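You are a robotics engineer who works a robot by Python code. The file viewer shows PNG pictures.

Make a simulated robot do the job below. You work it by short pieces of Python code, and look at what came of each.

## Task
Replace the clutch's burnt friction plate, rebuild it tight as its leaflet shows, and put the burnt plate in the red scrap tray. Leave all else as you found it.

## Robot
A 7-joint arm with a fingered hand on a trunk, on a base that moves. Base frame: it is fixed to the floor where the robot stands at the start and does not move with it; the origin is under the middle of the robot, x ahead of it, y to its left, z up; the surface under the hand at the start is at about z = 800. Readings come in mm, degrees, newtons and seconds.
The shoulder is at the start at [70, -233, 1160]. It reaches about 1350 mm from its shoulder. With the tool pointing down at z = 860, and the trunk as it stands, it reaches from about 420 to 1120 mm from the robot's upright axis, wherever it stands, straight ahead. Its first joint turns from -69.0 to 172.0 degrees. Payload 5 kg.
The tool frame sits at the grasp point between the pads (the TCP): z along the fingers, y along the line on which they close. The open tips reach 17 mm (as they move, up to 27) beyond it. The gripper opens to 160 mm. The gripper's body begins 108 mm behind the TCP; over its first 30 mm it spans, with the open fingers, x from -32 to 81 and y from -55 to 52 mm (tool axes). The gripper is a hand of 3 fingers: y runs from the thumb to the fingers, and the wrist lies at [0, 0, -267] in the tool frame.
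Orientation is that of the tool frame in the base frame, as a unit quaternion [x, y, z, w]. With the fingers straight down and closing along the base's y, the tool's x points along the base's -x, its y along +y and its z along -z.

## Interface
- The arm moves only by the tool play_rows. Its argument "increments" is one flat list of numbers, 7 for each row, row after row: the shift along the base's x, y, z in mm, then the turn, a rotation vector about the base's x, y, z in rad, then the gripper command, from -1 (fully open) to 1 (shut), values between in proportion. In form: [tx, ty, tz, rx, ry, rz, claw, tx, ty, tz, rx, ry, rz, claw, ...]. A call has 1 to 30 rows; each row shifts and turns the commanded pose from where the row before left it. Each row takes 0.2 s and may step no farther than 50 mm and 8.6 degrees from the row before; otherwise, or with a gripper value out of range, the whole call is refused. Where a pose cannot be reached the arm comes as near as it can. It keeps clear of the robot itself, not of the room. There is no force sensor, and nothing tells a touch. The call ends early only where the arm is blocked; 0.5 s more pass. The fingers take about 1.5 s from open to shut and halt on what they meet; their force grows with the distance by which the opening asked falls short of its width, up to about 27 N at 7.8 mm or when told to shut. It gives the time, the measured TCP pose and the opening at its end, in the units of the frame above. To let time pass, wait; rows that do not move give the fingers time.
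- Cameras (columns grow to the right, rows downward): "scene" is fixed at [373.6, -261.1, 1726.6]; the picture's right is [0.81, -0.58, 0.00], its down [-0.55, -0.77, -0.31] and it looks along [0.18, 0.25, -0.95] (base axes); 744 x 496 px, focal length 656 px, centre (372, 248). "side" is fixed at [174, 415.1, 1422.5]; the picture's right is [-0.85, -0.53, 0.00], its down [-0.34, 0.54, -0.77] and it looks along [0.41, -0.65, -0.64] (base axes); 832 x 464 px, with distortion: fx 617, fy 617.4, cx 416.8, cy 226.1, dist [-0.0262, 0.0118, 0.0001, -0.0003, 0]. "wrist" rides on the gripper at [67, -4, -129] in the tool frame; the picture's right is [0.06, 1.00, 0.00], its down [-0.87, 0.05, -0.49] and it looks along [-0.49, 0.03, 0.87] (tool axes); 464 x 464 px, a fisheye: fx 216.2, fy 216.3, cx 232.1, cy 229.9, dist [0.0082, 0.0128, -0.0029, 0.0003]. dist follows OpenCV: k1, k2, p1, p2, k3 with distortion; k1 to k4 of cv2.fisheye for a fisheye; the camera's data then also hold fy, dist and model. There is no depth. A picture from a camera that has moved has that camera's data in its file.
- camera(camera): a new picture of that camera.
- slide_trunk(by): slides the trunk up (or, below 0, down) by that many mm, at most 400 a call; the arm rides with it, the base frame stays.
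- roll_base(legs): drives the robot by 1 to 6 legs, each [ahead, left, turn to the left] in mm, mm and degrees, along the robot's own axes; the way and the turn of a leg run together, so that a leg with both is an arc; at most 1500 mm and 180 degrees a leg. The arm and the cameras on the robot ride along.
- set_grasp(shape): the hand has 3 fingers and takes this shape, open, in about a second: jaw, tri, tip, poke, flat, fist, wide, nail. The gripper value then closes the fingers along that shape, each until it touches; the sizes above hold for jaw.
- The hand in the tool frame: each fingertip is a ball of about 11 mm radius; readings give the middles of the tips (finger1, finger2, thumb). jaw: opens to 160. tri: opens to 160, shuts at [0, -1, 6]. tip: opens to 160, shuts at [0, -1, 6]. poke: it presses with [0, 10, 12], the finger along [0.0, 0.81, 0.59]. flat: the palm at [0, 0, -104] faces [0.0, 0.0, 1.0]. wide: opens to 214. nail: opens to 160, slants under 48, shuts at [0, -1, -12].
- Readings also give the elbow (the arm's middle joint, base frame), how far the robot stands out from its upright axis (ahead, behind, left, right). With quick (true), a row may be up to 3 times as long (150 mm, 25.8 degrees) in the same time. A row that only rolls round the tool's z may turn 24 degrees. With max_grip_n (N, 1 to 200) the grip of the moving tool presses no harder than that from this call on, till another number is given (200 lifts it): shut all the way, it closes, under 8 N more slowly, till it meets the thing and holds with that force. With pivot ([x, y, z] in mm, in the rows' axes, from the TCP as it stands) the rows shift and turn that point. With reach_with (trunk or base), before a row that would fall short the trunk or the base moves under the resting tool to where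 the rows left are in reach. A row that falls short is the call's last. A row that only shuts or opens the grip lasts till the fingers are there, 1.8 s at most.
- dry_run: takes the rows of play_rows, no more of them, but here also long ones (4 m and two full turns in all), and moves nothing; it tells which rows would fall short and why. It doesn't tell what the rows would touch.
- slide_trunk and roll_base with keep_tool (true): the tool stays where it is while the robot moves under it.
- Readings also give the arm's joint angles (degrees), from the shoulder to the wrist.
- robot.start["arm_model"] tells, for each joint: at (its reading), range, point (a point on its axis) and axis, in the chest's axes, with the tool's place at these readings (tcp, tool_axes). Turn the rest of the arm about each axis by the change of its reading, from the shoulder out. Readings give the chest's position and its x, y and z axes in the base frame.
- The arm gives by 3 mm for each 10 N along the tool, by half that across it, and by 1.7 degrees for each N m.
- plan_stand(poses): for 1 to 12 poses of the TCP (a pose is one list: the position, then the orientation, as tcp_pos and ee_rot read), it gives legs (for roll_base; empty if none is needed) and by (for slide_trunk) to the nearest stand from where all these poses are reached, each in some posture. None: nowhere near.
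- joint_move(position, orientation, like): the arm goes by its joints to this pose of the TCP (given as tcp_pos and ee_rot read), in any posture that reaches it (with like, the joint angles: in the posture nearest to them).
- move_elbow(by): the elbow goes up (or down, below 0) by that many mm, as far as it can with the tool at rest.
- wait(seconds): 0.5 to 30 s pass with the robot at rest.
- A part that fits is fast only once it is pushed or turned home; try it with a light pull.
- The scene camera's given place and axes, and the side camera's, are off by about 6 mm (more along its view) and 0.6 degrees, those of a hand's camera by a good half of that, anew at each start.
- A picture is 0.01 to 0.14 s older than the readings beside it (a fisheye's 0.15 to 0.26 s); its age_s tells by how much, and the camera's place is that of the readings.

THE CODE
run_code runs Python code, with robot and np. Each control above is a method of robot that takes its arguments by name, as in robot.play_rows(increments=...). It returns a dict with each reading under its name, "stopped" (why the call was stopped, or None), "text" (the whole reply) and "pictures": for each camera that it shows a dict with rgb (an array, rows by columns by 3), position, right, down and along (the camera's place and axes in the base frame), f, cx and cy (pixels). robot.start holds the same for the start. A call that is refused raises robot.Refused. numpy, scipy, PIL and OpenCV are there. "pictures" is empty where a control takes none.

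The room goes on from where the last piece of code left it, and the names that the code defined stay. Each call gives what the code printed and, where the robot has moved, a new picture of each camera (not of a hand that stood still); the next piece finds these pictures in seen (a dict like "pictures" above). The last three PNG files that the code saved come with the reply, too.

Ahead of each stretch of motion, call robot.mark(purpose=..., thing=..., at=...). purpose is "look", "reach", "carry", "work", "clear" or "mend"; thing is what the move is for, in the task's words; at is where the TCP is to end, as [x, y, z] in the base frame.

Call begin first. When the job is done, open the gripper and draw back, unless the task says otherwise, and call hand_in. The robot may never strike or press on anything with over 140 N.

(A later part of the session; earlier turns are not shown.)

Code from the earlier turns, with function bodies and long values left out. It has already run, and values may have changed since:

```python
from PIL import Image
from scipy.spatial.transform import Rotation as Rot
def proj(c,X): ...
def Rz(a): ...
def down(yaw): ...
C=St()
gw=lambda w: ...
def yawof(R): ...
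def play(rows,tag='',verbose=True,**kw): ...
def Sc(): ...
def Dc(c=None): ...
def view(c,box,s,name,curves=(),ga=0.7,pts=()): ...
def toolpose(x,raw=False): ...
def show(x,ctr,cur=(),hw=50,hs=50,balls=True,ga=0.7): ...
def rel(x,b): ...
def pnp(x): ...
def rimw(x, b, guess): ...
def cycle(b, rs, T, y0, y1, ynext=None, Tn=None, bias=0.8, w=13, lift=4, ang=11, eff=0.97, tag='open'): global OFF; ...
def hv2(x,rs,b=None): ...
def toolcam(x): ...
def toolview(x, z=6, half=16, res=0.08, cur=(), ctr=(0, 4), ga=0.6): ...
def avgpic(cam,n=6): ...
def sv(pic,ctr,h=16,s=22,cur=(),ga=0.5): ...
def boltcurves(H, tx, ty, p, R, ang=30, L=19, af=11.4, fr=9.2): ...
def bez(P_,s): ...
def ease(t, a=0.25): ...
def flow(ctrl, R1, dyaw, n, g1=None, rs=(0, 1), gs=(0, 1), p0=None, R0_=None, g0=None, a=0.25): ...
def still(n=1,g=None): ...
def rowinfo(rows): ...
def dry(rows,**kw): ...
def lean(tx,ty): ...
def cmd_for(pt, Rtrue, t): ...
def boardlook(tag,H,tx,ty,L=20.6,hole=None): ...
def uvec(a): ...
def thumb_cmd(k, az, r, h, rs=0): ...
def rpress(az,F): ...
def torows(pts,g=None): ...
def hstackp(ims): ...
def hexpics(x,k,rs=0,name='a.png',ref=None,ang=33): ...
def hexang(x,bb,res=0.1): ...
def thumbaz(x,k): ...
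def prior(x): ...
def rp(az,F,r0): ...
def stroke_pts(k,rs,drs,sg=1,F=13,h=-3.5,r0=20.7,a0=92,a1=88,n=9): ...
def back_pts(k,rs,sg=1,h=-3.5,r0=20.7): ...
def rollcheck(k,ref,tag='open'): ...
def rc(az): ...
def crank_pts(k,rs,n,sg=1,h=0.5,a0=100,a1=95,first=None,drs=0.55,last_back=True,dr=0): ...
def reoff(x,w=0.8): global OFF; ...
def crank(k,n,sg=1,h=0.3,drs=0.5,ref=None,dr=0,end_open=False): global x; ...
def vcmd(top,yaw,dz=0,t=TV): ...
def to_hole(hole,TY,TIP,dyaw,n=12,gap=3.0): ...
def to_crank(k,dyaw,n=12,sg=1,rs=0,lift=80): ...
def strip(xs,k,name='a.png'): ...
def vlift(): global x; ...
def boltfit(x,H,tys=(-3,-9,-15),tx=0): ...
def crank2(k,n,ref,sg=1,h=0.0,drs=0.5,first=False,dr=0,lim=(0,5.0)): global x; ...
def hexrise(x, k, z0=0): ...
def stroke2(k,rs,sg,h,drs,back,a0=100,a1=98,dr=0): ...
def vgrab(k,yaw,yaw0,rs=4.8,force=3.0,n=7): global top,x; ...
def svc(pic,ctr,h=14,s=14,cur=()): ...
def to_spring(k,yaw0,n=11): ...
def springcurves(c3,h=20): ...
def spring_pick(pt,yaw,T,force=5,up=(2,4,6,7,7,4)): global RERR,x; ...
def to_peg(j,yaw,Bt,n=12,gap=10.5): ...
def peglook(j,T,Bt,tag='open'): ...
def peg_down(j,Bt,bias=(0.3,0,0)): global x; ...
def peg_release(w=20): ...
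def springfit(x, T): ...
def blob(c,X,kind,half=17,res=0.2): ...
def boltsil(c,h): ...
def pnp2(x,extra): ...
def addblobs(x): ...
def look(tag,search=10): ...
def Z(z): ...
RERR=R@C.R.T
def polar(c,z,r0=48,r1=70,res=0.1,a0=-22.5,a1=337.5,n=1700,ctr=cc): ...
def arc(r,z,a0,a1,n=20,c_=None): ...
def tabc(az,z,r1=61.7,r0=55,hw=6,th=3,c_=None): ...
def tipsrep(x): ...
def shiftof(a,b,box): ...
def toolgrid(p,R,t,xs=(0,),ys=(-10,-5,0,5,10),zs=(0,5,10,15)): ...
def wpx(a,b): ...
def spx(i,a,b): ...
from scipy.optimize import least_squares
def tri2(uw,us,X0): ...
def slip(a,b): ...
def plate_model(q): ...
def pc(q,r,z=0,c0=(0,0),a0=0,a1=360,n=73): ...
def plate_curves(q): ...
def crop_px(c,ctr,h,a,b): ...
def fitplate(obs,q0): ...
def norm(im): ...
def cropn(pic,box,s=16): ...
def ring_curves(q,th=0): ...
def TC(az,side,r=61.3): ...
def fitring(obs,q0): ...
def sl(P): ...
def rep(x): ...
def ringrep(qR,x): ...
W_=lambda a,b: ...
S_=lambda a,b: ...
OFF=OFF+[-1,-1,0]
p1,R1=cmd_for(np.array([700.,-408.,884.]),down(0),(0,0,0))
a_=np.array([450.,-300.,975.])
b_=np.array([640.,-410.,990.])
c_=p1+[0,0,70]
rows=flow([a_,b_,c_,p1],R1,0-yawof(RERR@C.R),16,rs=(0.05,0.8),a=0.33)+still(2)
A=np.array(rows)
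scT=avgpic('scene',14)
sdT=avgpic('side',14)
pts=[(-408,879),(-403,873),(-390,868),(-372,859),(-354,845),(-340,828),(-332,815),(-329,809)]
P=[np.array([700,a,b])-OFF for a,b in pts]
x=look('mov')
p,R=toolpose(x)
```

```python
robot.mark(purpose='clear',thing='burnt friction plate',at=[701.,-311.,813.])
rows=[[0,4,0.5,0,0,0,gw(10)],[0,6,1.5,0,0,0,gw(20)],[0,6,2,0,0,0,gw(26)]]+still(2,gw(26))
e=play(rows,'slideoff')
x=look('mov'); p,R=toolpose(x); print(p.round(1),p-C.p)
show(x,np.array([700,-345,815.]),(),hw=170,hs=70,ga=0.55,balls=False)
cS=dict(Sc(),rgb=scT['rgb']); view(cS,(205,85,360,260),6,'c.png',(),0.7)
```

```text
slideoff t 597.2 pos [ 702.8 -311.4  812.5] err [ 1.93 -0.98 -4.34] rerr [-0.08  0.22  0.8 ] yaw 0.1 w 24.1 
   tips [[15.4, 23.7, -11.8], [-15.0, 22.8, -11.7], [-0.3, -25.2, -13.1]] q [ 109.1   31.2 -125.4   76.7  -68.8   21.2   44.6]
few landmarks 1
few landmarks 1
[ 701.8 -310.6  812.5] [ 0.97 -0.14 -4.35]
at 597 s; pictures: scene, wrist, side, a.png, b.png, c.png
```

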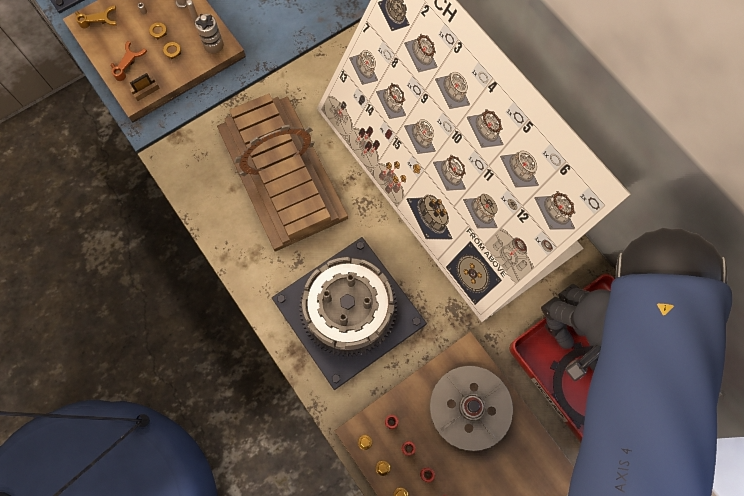

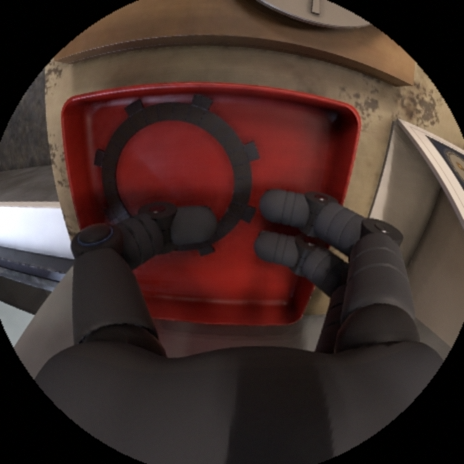

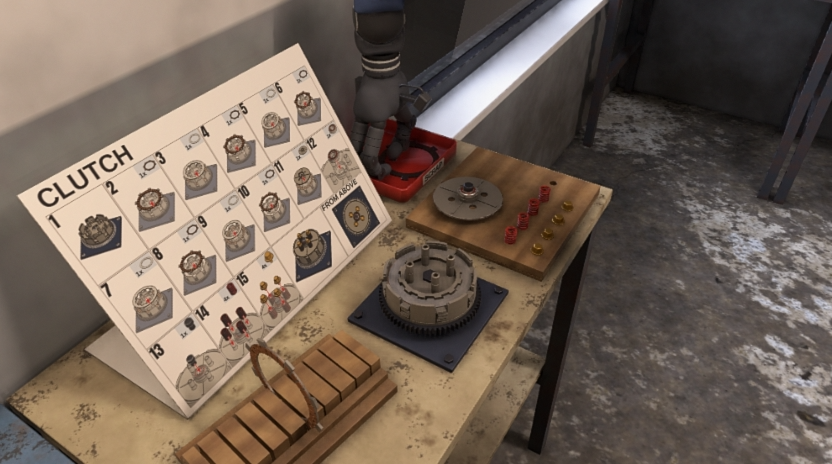

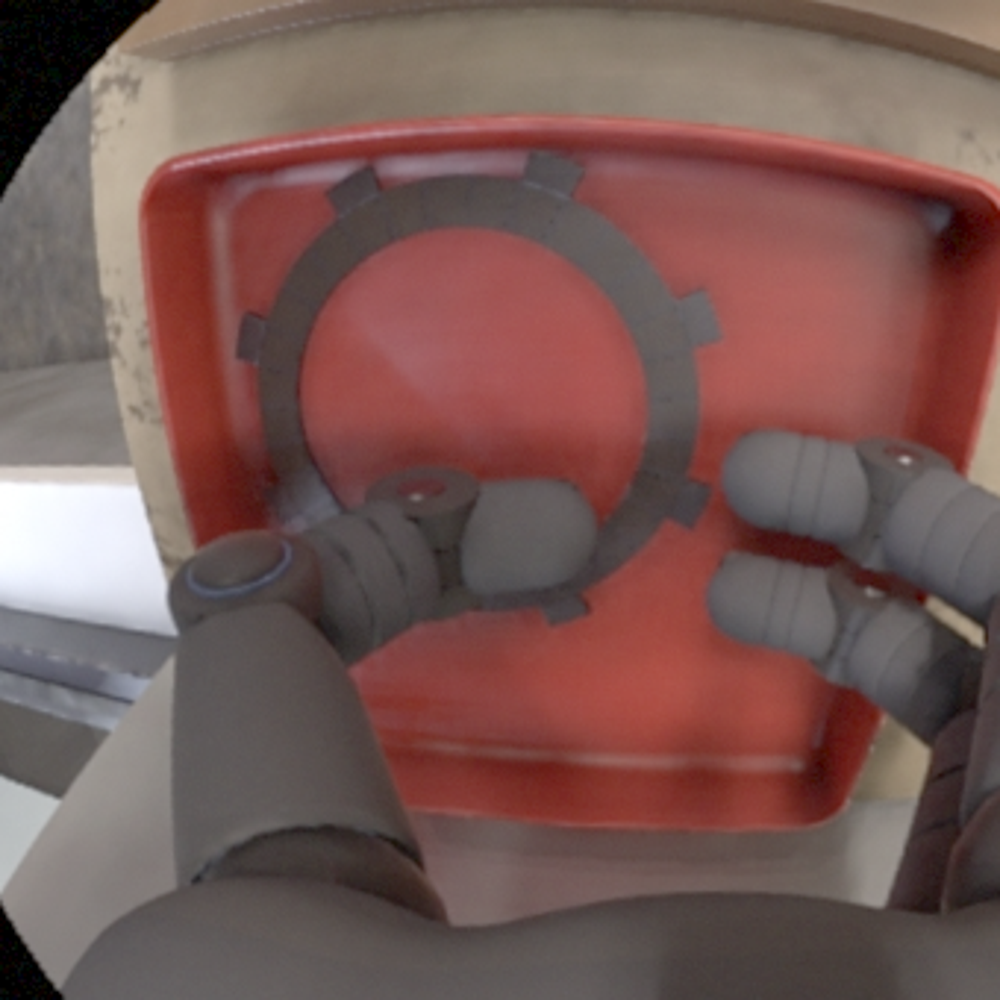

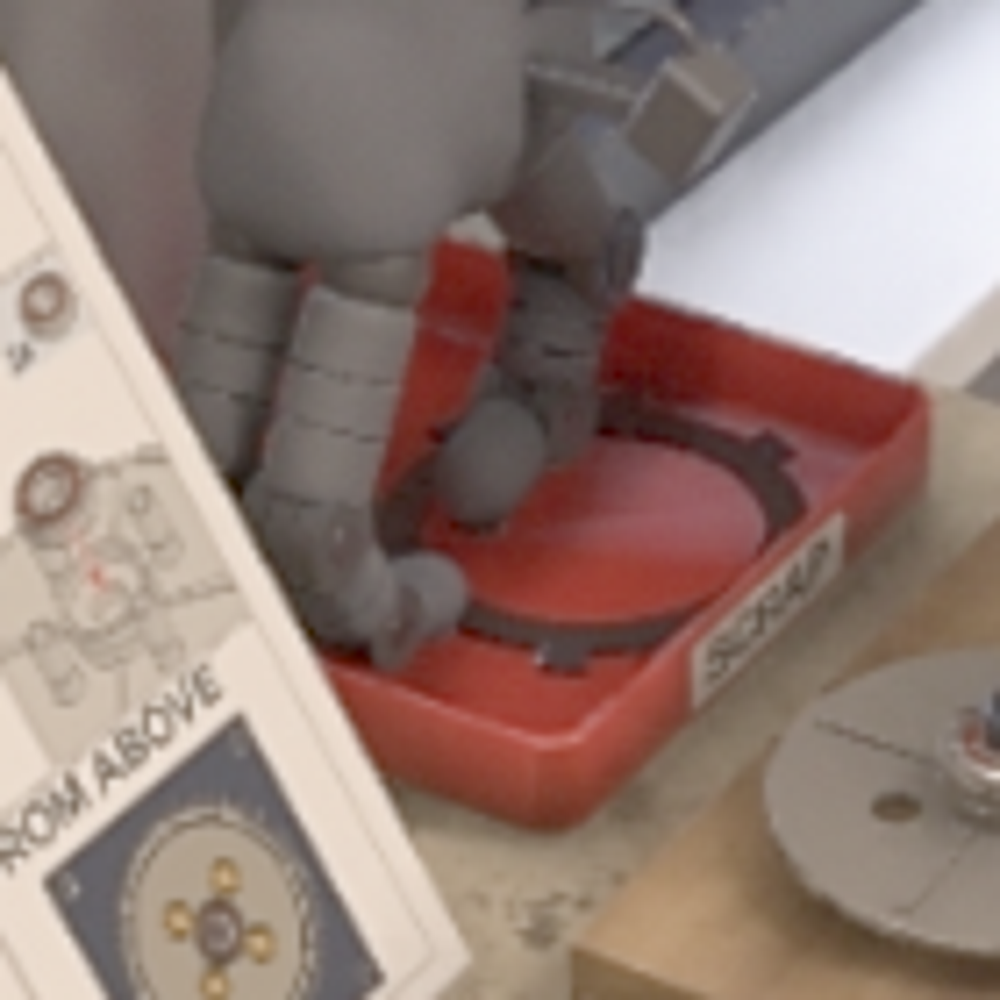

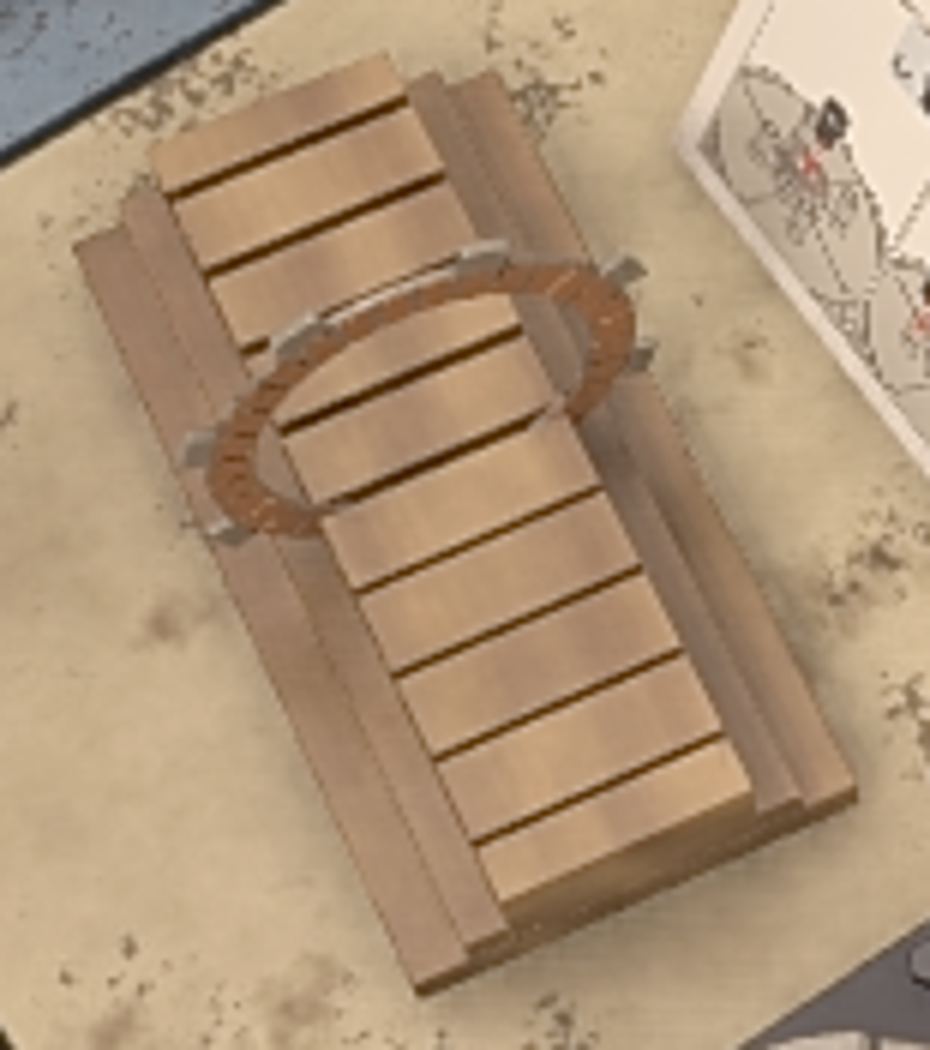

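```python
cS=dict(Sc(),rgb=scT['rgb']); d=Dc(sdT)
def vring(q):
    # upright ring: centre, normal azimuth, lean, spin; local x = level, local y = up
    n=uvec(q[3]); h=uvec(q[3]-90); Rv=np.c_[-h,[0,0,1],n]
    Rv=Rv@Rot.from_rotvec(np.radians([q[4],0,0])).as_matrix()@Rz(q[5]); return np.array(q[:3]),Rv
def ring_pts(o,Rp,th=0):
    a=np.radians(np.linspace(0,360,91)); cu=[o+np.c_[43.2*np.cos(a),43.2*np.sin(a),np.full(91,th)]@Rp.T]; P=[]
    for k in range(8):
        a=45*k; u=uvec(a); v=uvec(a+90)
        P+=[54.5*u-6*v,61.3*u-6*v,61.3*u+6*v,54.5*u+6*v]+[54.85*uvec(a+t) for t in np.linspace(7,38,6)]
    P.append(P[0]); cu.append(o+(np.array(P)+[0,0,th])@Rp.T); return cu
def fitgen(model,obs,q0):
    q0=np.array(q0,float); a=np.radians(np.linspace(0,360,181))
    def f(dq):
        o,Rp=model(q0+dq-10); res=[]
        for c_,k,uv in obs:
            if isinstance(k,tuple):
                Uv=proj(c_,o+np.c_[k[0]*np.cos(a),k[0]*np.sin(a),np.full(181,k[1])]@Rp.T); i=np.linalg.norm(Uv[:-1]-uv,axis=1).argmin(); t=Uv[i+1]-Uv[i-1 if i else -2]; t/=np.linalg.norm(t); res.append(t[0]*(uv-Uv[i])[1]-t[1]*(uv-Uv[i])[0])
            else: res+=list(proj(c_,o+Rp@np.array(k,float))[0]-uv)
        return np.array(res)
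    s=least_squares(f,np.full(len(q0),10.),diff_step=1e-3); return q0+s.x-10,s.fun
q0=[510,161,871,80,0,22.5]
o,Rv=vring(q0); print(Rv.round(2),np.linalg.det(Rv))
view(cS,(228,115,322,185),14,'a.png',ring_pts(o,Rv),0.7)
view(d,(240,330,335,440),10,'b.png',ring_pts(o,Rv),0.7)
for k in range(8): print(45*k,(proj(cS,o+Rv@(58*uvec(45*k)))[0]-[228,115]).round(1)*14,(proj(d,o+Rv@(58*uvec(45*k)))[0]-[240,330]).round(1)*10)
```

```text
[[-0.91  0.38  0.17]
 [ 0.16 -0.07  0.98]
 [ 0.38  0.92  0.  ]] 0.9999999999999999
0 [120.4 646.8] [760. 737.]
45 [362.6 375.2] [514. 372.]
90 [785.4 197.4] [236. 140.]
135 [1108.8  226.8] [106. 176.]
180 [1143.8  429.8] [177. 427.]
225 [901.6 676.2] [394. 746.]
270 [522.2 840. ] [649. 975.]
315 [200.2 833. ] [808. 984.]
at 597 s; pictures: a.png, b.png
```

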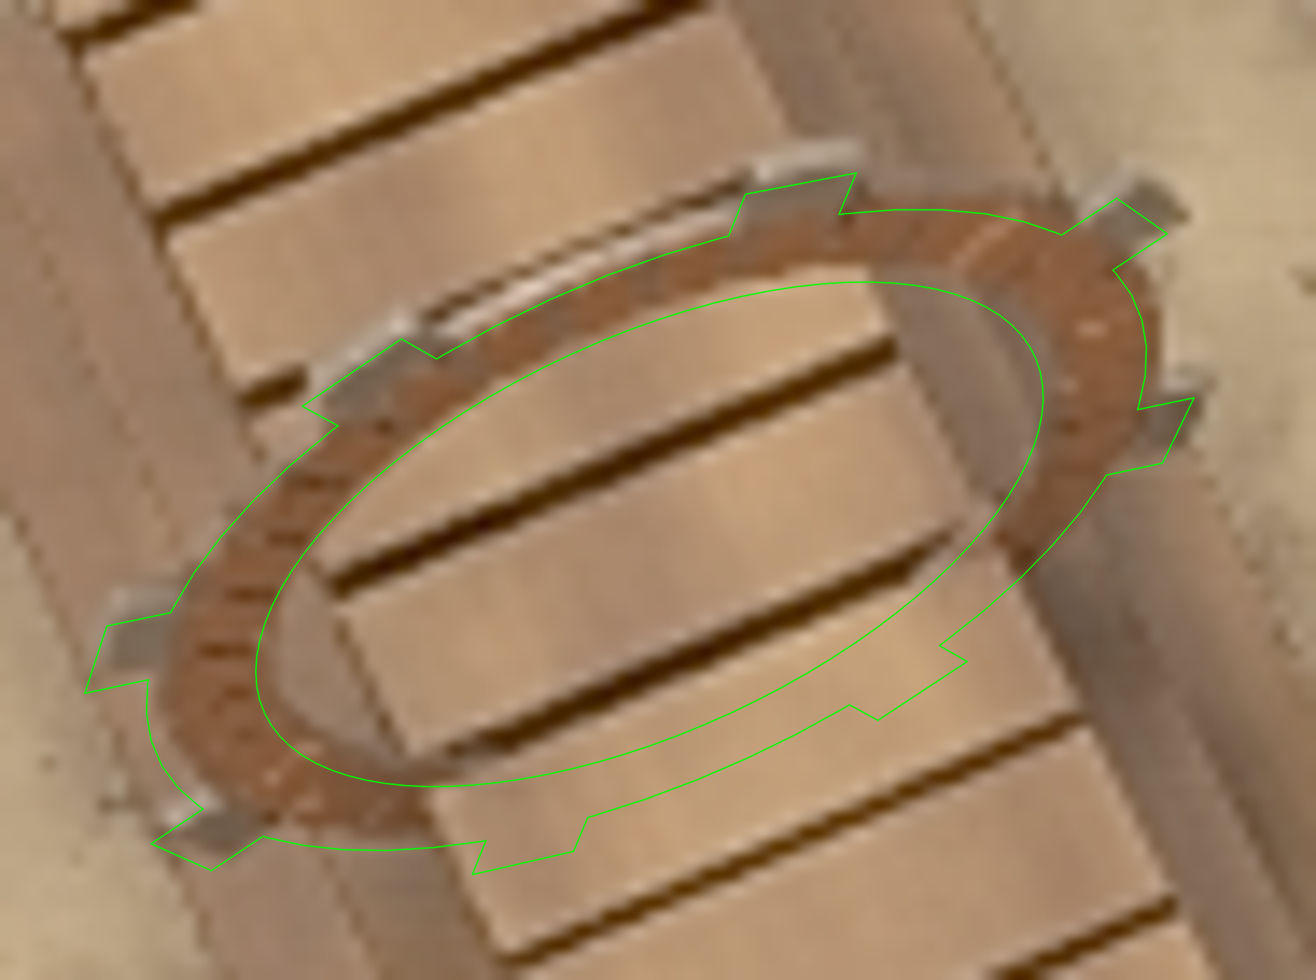

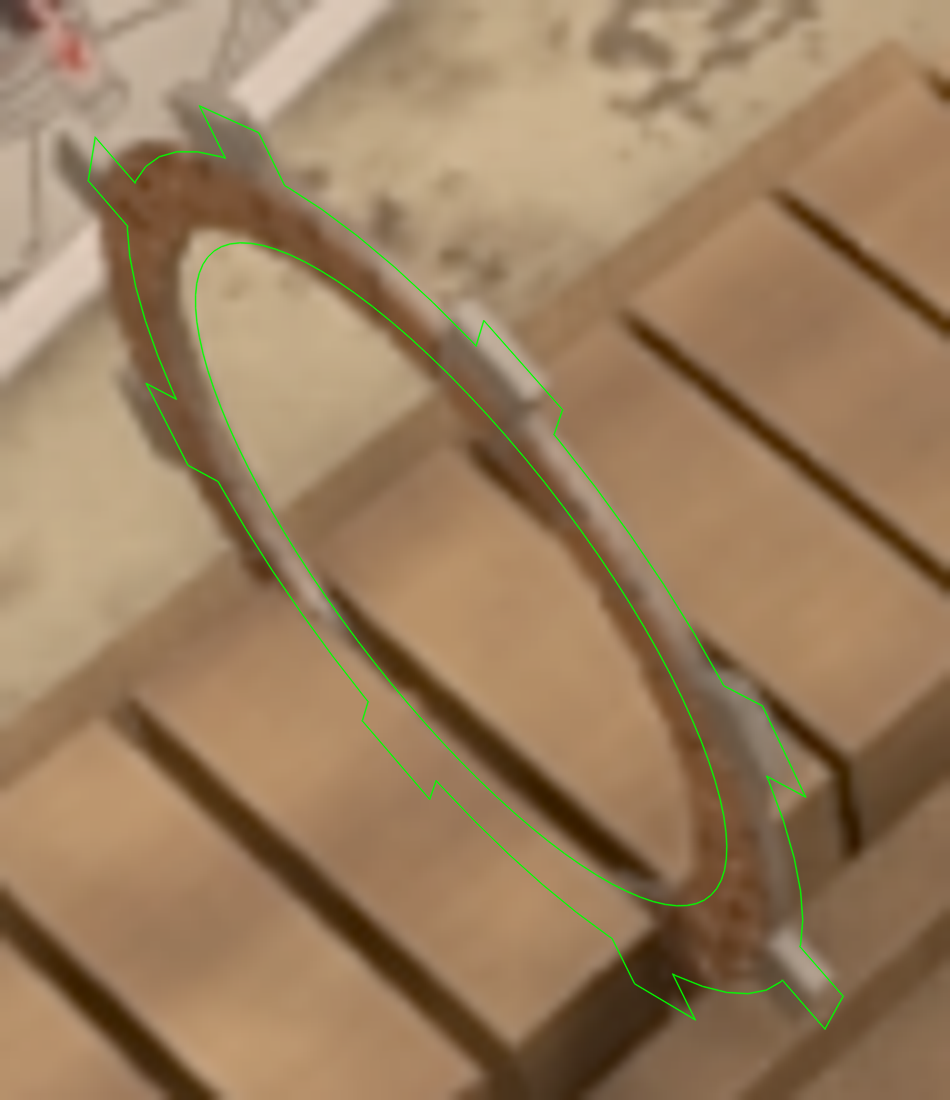

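```python
A_=lambda a,b:np.array([228+(a+.5)/14-.5,115+(b+.5)/14-.5]); B_=lambda a,b:np.array([240+(a+.5)/10-.5,330+(b+.5)/10-.5])
E=lambda az:61.3*uvec(az)
obs=[(cS,E(45),A_(360,352)),(cS,E(90),A_(808,158)),(cS,E(0),A_(112,632)),(cS,E(135),A_(1162,197)),(cS,E(180),A_(1195,408)),(cS,E(315),A_(182,830))]
obs+=[(d,E(45),B_(497,350)),(d,E(90),B_(205,108)),(d,E(0),B_(755,727)),(d,E(315),B_(800,962)),(d,E(135),B_(70,158)),(d,E(180),B_(140,420))]
qN,res=fitgen(vring,obs,q0); print(qN.round(2),res.round(1))
oN,RvN=vring(qN); top=oN+RvN@Rz(-qN[5])@np.array([0,42,0]); print(top)
view(cS,(228,115,322,185),12,'a.png',ring_pts(oN,RvN),0.7)
YN=qN[3]-90
OFF=np.array([3.0,0.8,-3.8])
p1,R1=cmd_for(np.array([top[0],top[1],940.]),down(YN),(0,6.5,0))
ctrl=[C.p+[0,-10,150],np.array([470.,-420.,1000.]),np.array([420.,-80.,1010.]),p1+[-10,-20,60],p1]
rows=flow(ctrl,R1,YN-yawof(RERR@C.R),17,gw(44),gs=(0.7,0.9),a=0.2)
rowinfo(rows); A=np.array(rows); print((C.p+OFF+np.cumsum(A[:,:3],0)).round(0).tolist())
```

```text
[512.35 161.59 872.74  80.44   0.15  22.97] [ 0.7 -0.6  0.7 -0.3 -0.1  0.2 -0.4 -0.6 -0.4 -0.1  0.8  0.4 -0.2 -0.6 -0.6 -0.5  0.5  0.2  1.5  3.  -0.5 -1.   0.4 -0.5]
[512.37 161.71 914.74]
17 rows, max step 52.0 mm, 0.7 deg
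[[704.0, -310.0, 821.0], [700.0, -313.0, 843.0], [685.0, -319.0, 877.0], [651.0, -322.0, 915.0], [609.0, -313.0, 944.0], [569.0, -288.0, 964.0], [536.0, -250.0, 978.0], [512.0, -204.0, 986.0], [496.0, -155.0, 990.0], [486.0, -104.0, 992.0], [482.0, -52.0, 991.0], [482.0, -0.0, 989.0], [486.0, 51.0, 983.0], [495.0, 100.0, 974.0], [504.0, 135.0, 961.0], [510.0, 152.0, 947.0], [511.0, 155.0, 940.0]]
at 597 s; pictures: a.png
```

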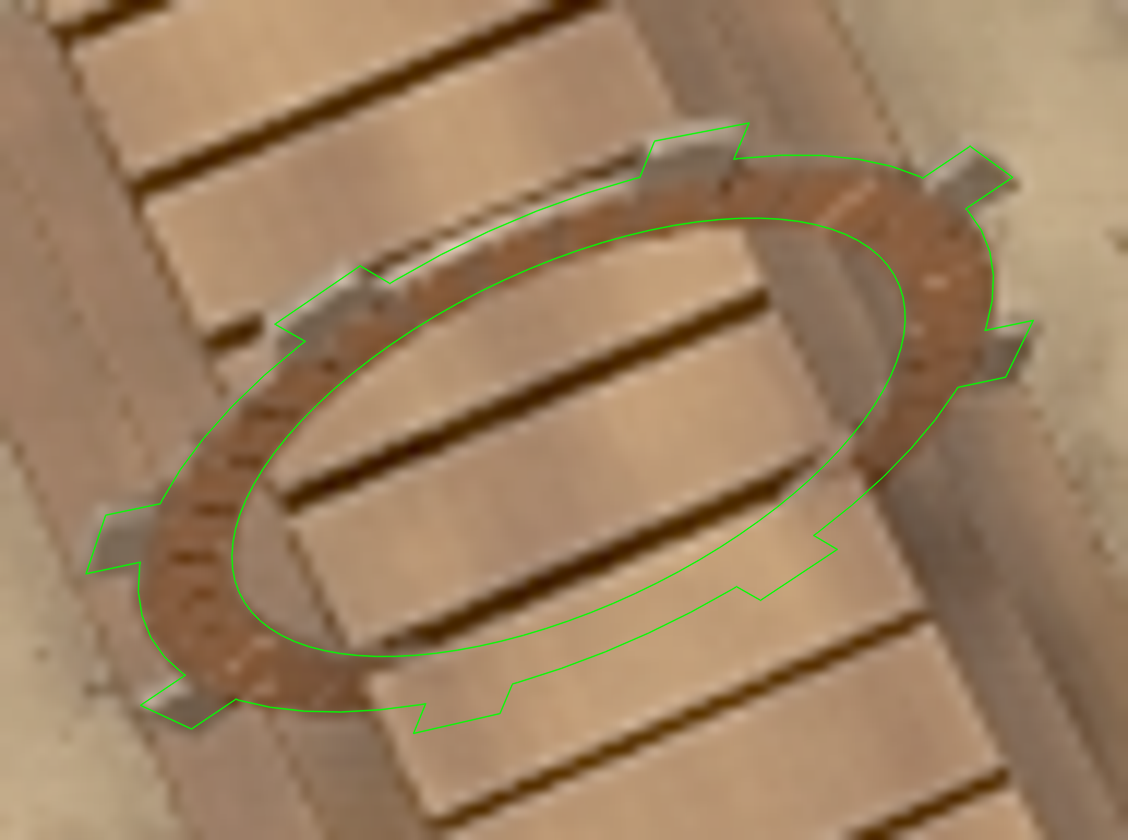

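```python
sc=robot.camera(camera='scene'); sd=robot.camera(camera='side')
Image.fromarray(sc['pictures']['scene']['rgb']).resize((1488,992),Image.LANCZOS).save('a.png')
Image.fromarray(sd['pictures']['side']['rgb']).resize((1664,928),Image.LANCZOS).save('b.png')
```

```text
at 597 s; pictures: a.png, b.png
```

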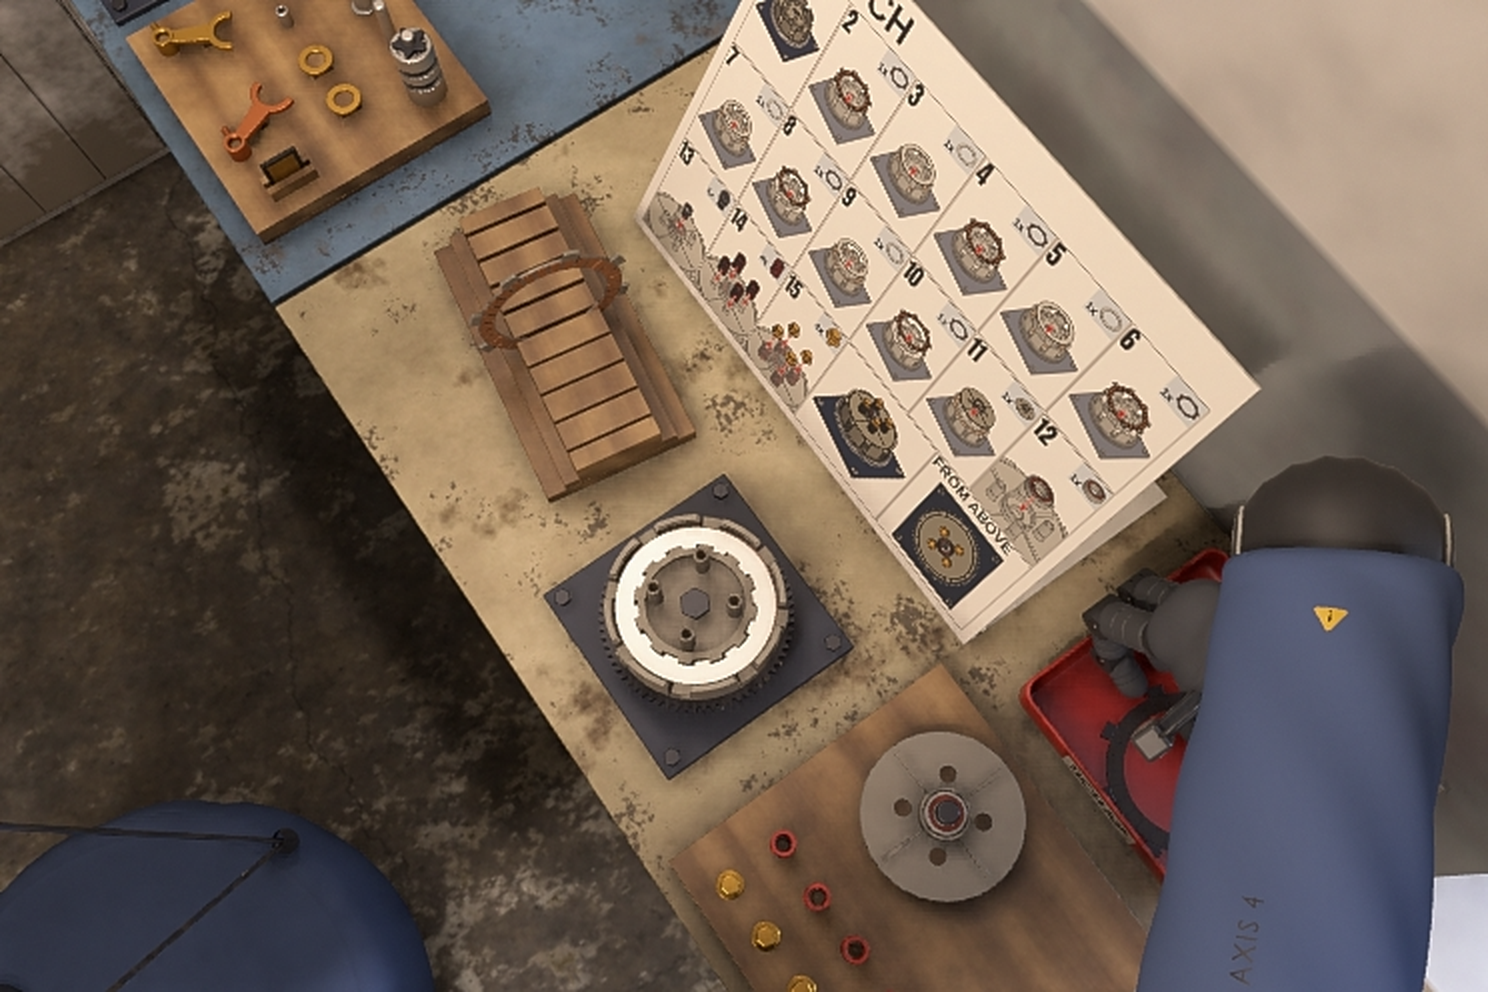

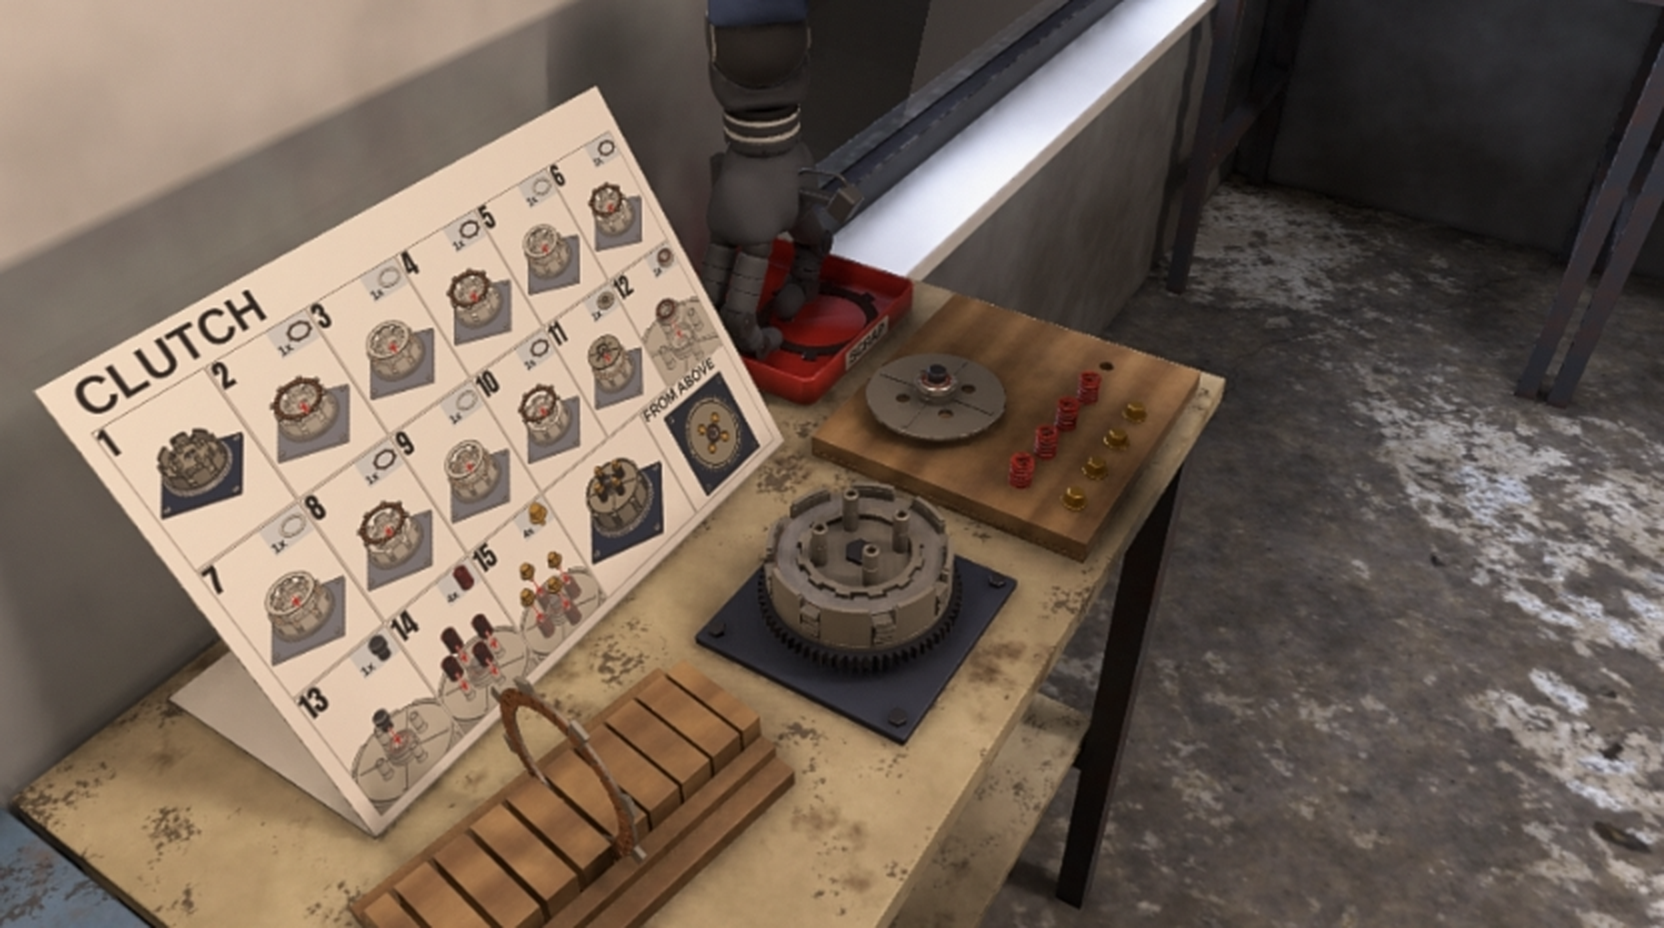

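```python
p1,R1=cmd_for((top[0],top[1],945),down(YN),(0,6.5,0))
ctrl=[C.p+[0,-10,150],[470,-420,1000],[420,-80,1020],p1+[-5,-10,80],p1]
rows=flow(ctrl,R1,YN-yawof(RERR@C.R),19,gw(44),gs=(0.7,0.9),a=0.2)+still(2,gw(44))
rowinfo(rows); print((C.p+np.cumsum(np.array(rows)[:,:3],0)).round(0)); dry(rows)
```

```text
21 rows, max step 47.1 mm, 0.6 deg
[[ 701. -311.  823.]
 [ 698. -313.  841.]
 [ 688. -318.  870.]
 [ 663. -323.  905.]
 [ 628. -320.  935.]
 [ 590. -305.  959.]
 [ 556. -278.  976.]
 [ 529. -242.  988.]
 [ 508. -200.  997.]
 [ 494. -156. 1002.]
 [ 485. -110. 1006.]
 [ 481.  -63. 1007.]
 [ 480.  -16. 1007.]
 [ 483.   31. 1004.]
 [ 489.   78.  997.]
 [ 497.  118.  986.]
 [ 504.  144.  970.]
 [ 508.  153.  955.]
 [ 508.  154.  949.]
 [ 508.  154.  949.]
 [ 508.  154.  949.]]
every row is in reach
fingertips at the last pose, as now bent (base frame): [[498.0, 180.0, 957.0], [528.0, 175.0, 957.0], [505.0, 130.0, 958.0]]
at 597 s; pictures: scene, wrist, side
```

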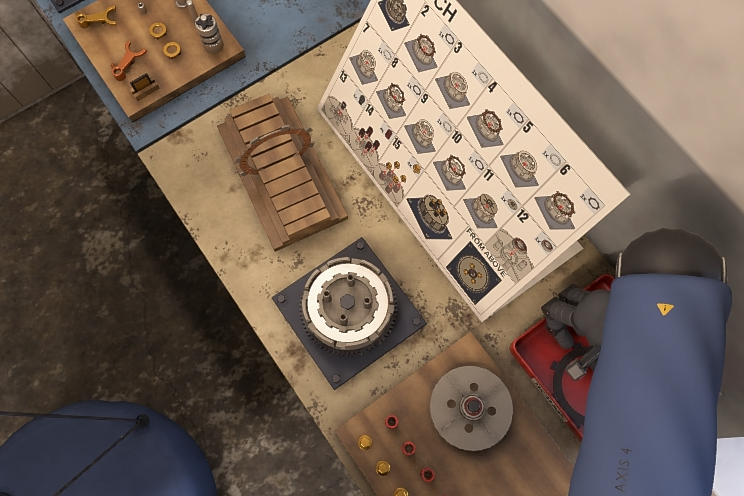

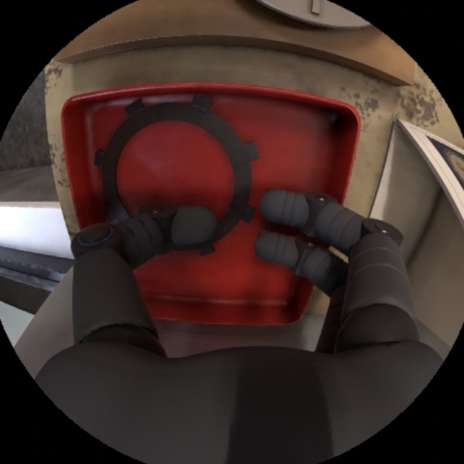

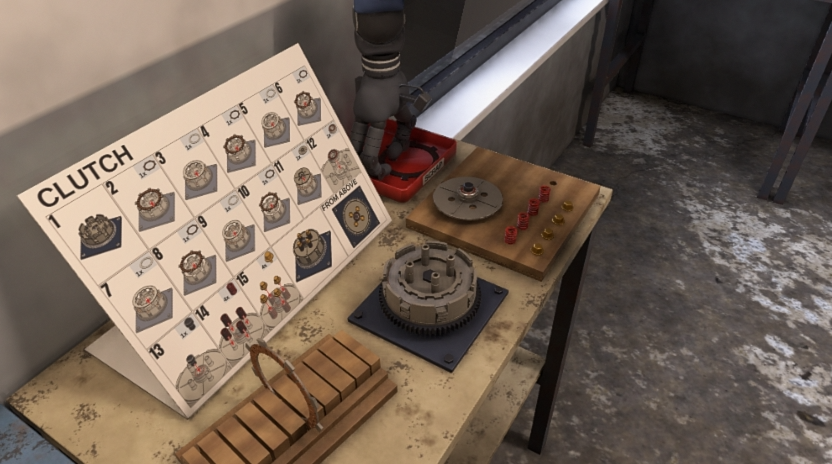

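```python
robot.mark(purpose='reach',thing='new friction plate',at=[511.3,155.3,884.])
play(rows,'to new ring'); x=look('open'); tipsrep(x)
def vcur(q,th=3):
    o,Rv=vring(q); P=[]
    for k in range(8):
        a=45*k; u=uvec(a); v=uvec(a+90)
        P+=[54.5*u-6*v,61.3*u-6*v,61.3*u+6*v,54.5*u+6*v]+[54.85*uvec(a+t) for t in np.linspace(7,38,6)]
    P.append(P[0]); P=np.array(P); I=np.array([43.2*uvec(t) for t in np.linspace(0,360,73)])
    return [o+P@Rv.T,o+I@Rv.T]
show(x,np.array([512,161,900.]),vcur(qN),hw=100,hs=80)
print(rel(x,top))
```

```text
to new ring t 602.0 pos [509.1 155.8 944.5] err [ 0.81  1.3  -4.3 ] rerr [-0.07  0.21  1.06] yaw -9.2 w 40.5 
   tips [[14.9, 31.6, -10.7], [-15.3, 32.4, -11.0], [0.6, -33.5, -12.5]] q [ 118.9    4.1 -112.    93.4  -68.3   27.4   98.4]
tcp [511.78 154.72 945.79] yaw -9.3 ztool [ 0.  0. -1.] OFF [ 3.49  0.23 -3.01] tips [[14.9, 31.6, -10.7], [-15.3, 32.4, -11.0], [0.6, -33.5, -12.5]]
   f1 r 264.86 az 83.2 z 956.6
   f2 r 266.11 az 76.6 z 956.9
   th r 199.55 az 79.8 z 958.2
[ 0.56  6.89 31.07]
at 602 s; pictures: scene, wrist, side, a.png, b.png
```

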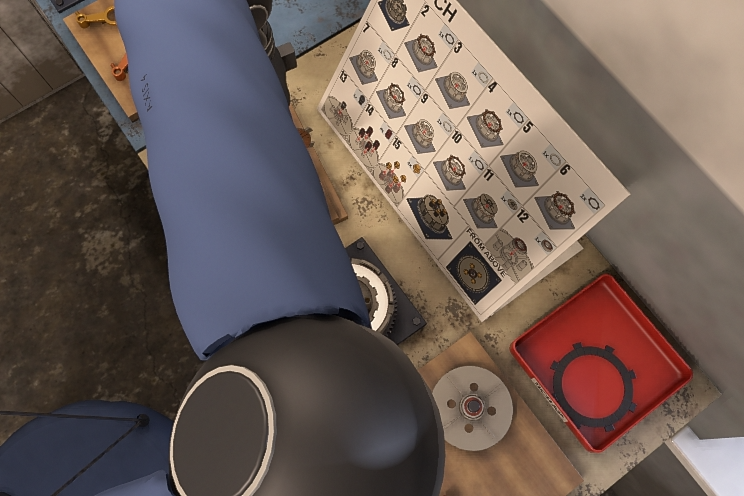

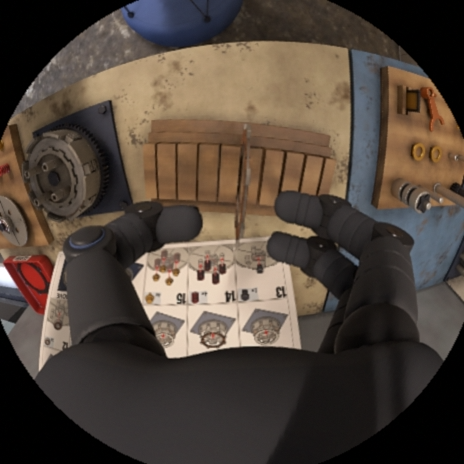

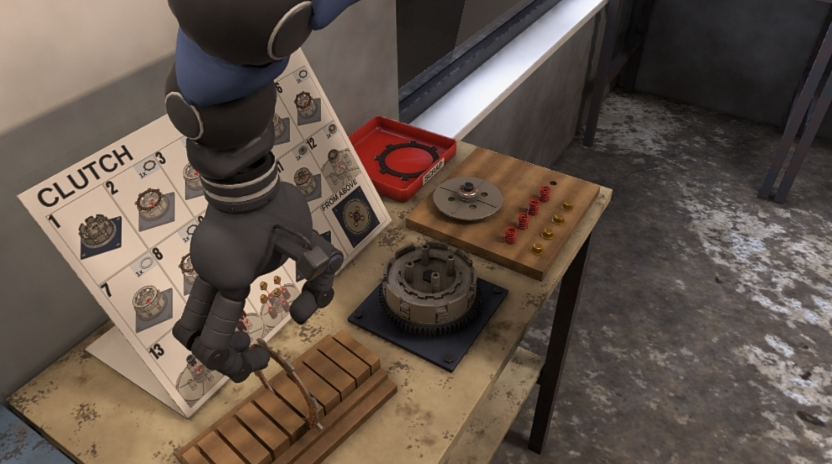

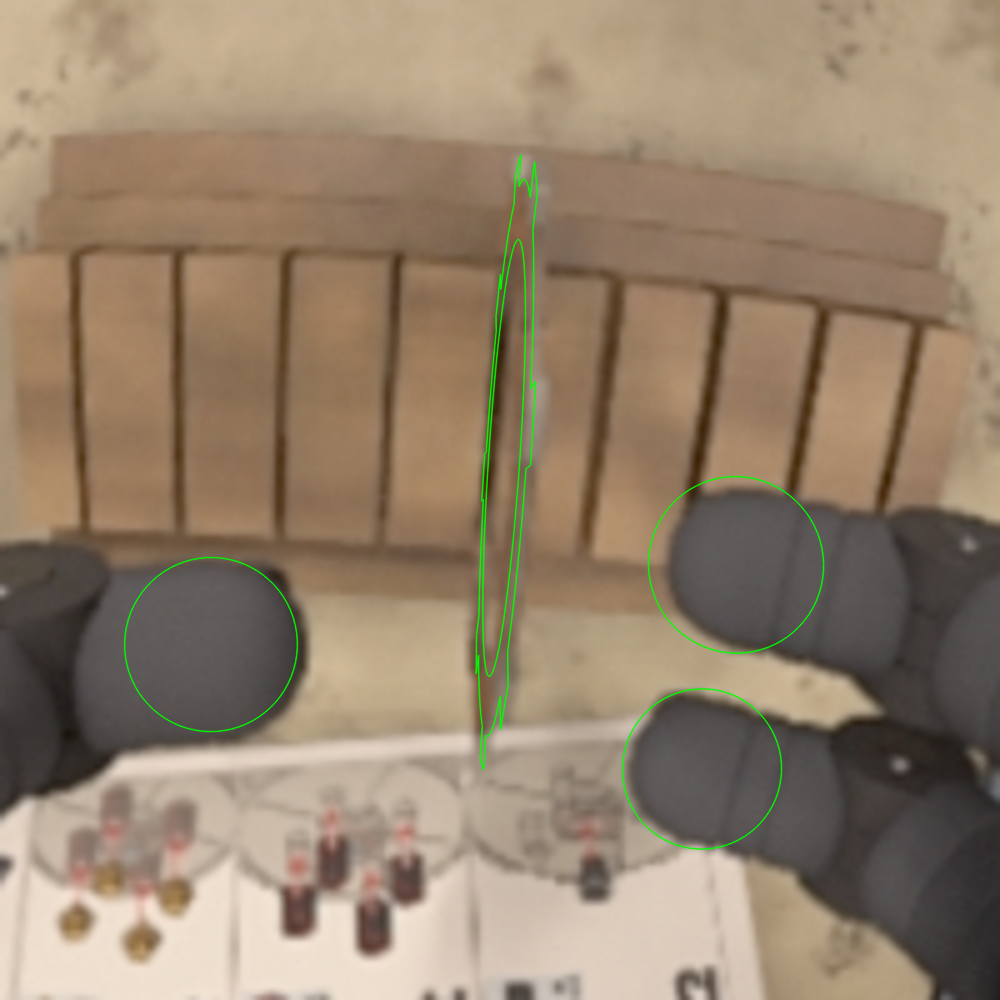

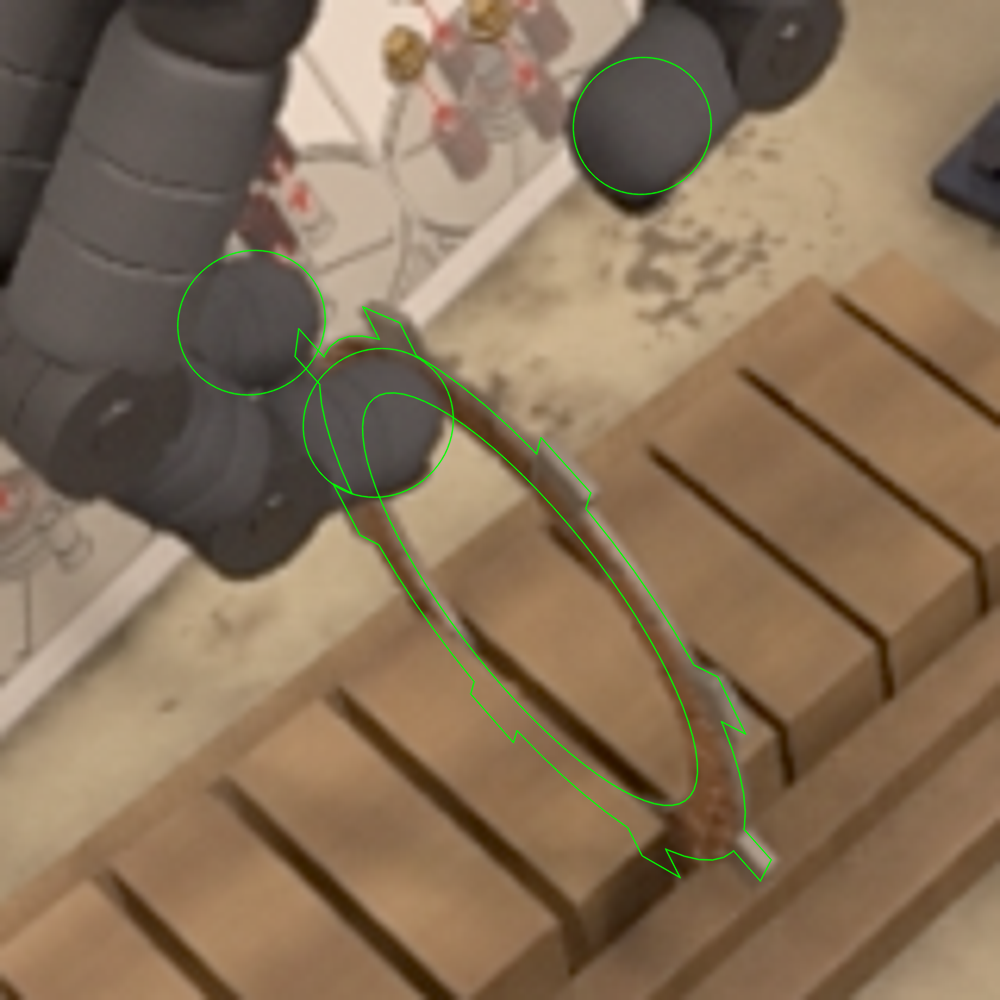

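```python
reoff(x,0.6)
p2,R2=cmd_for((top[0]+0.1,top[1]+0.5,885),down(YN),(0,7.5,0))
print(p2-C.p)
rows=flow([p2],R2,0,5,a=0.3)
rows+=[[0,0,0,0,0,0,gw(w)] for w in (28,14,0)]+still(4,1.0)
play(rows,'cage new ring',max_grip_n=8); x=look('open'); tipsrep(x)
show(x,np.array([512,161,890.]),vcur(qN),hw=100,hs=80)
print(rel(x,top))
```

```text
[ -0.36  -0.14 -60.47]
cage new ring t 606.7 pos [508.2 155.5 884.1] err [ 0.27  1.15 -4.23] rerr [-0.07  0.21  1.06] yaw -9.2 w 0.2 
   tips [[14.6, 4.4, -12.9], [-15.2, 3.7, -12.5], [0.4, -8.7, -15.0]] q [ 115.1    3.6 -114.1   94.3  -65.7   23.1   99.8]
tcp [510.8  154.42 883.96] yaw -9.2 ztool [-0.  0. -1.] OFF [ 2.87  0.07 -4.37] tips [[14.6, 4.4, -12.9], [-15.2, 3.7, -12.5], [0.4, -8.7, -15.0]]
   f1 r 237.25 az 83.6 z 896.9
   f2 r 236.96 az 76.4 z 896.5
   th r 223.87 az 80.1 z 898.9
[ -0.36   7.54 -30.75]
at 607 s; pictures: scene, wrist, side, a.png, b.png
```

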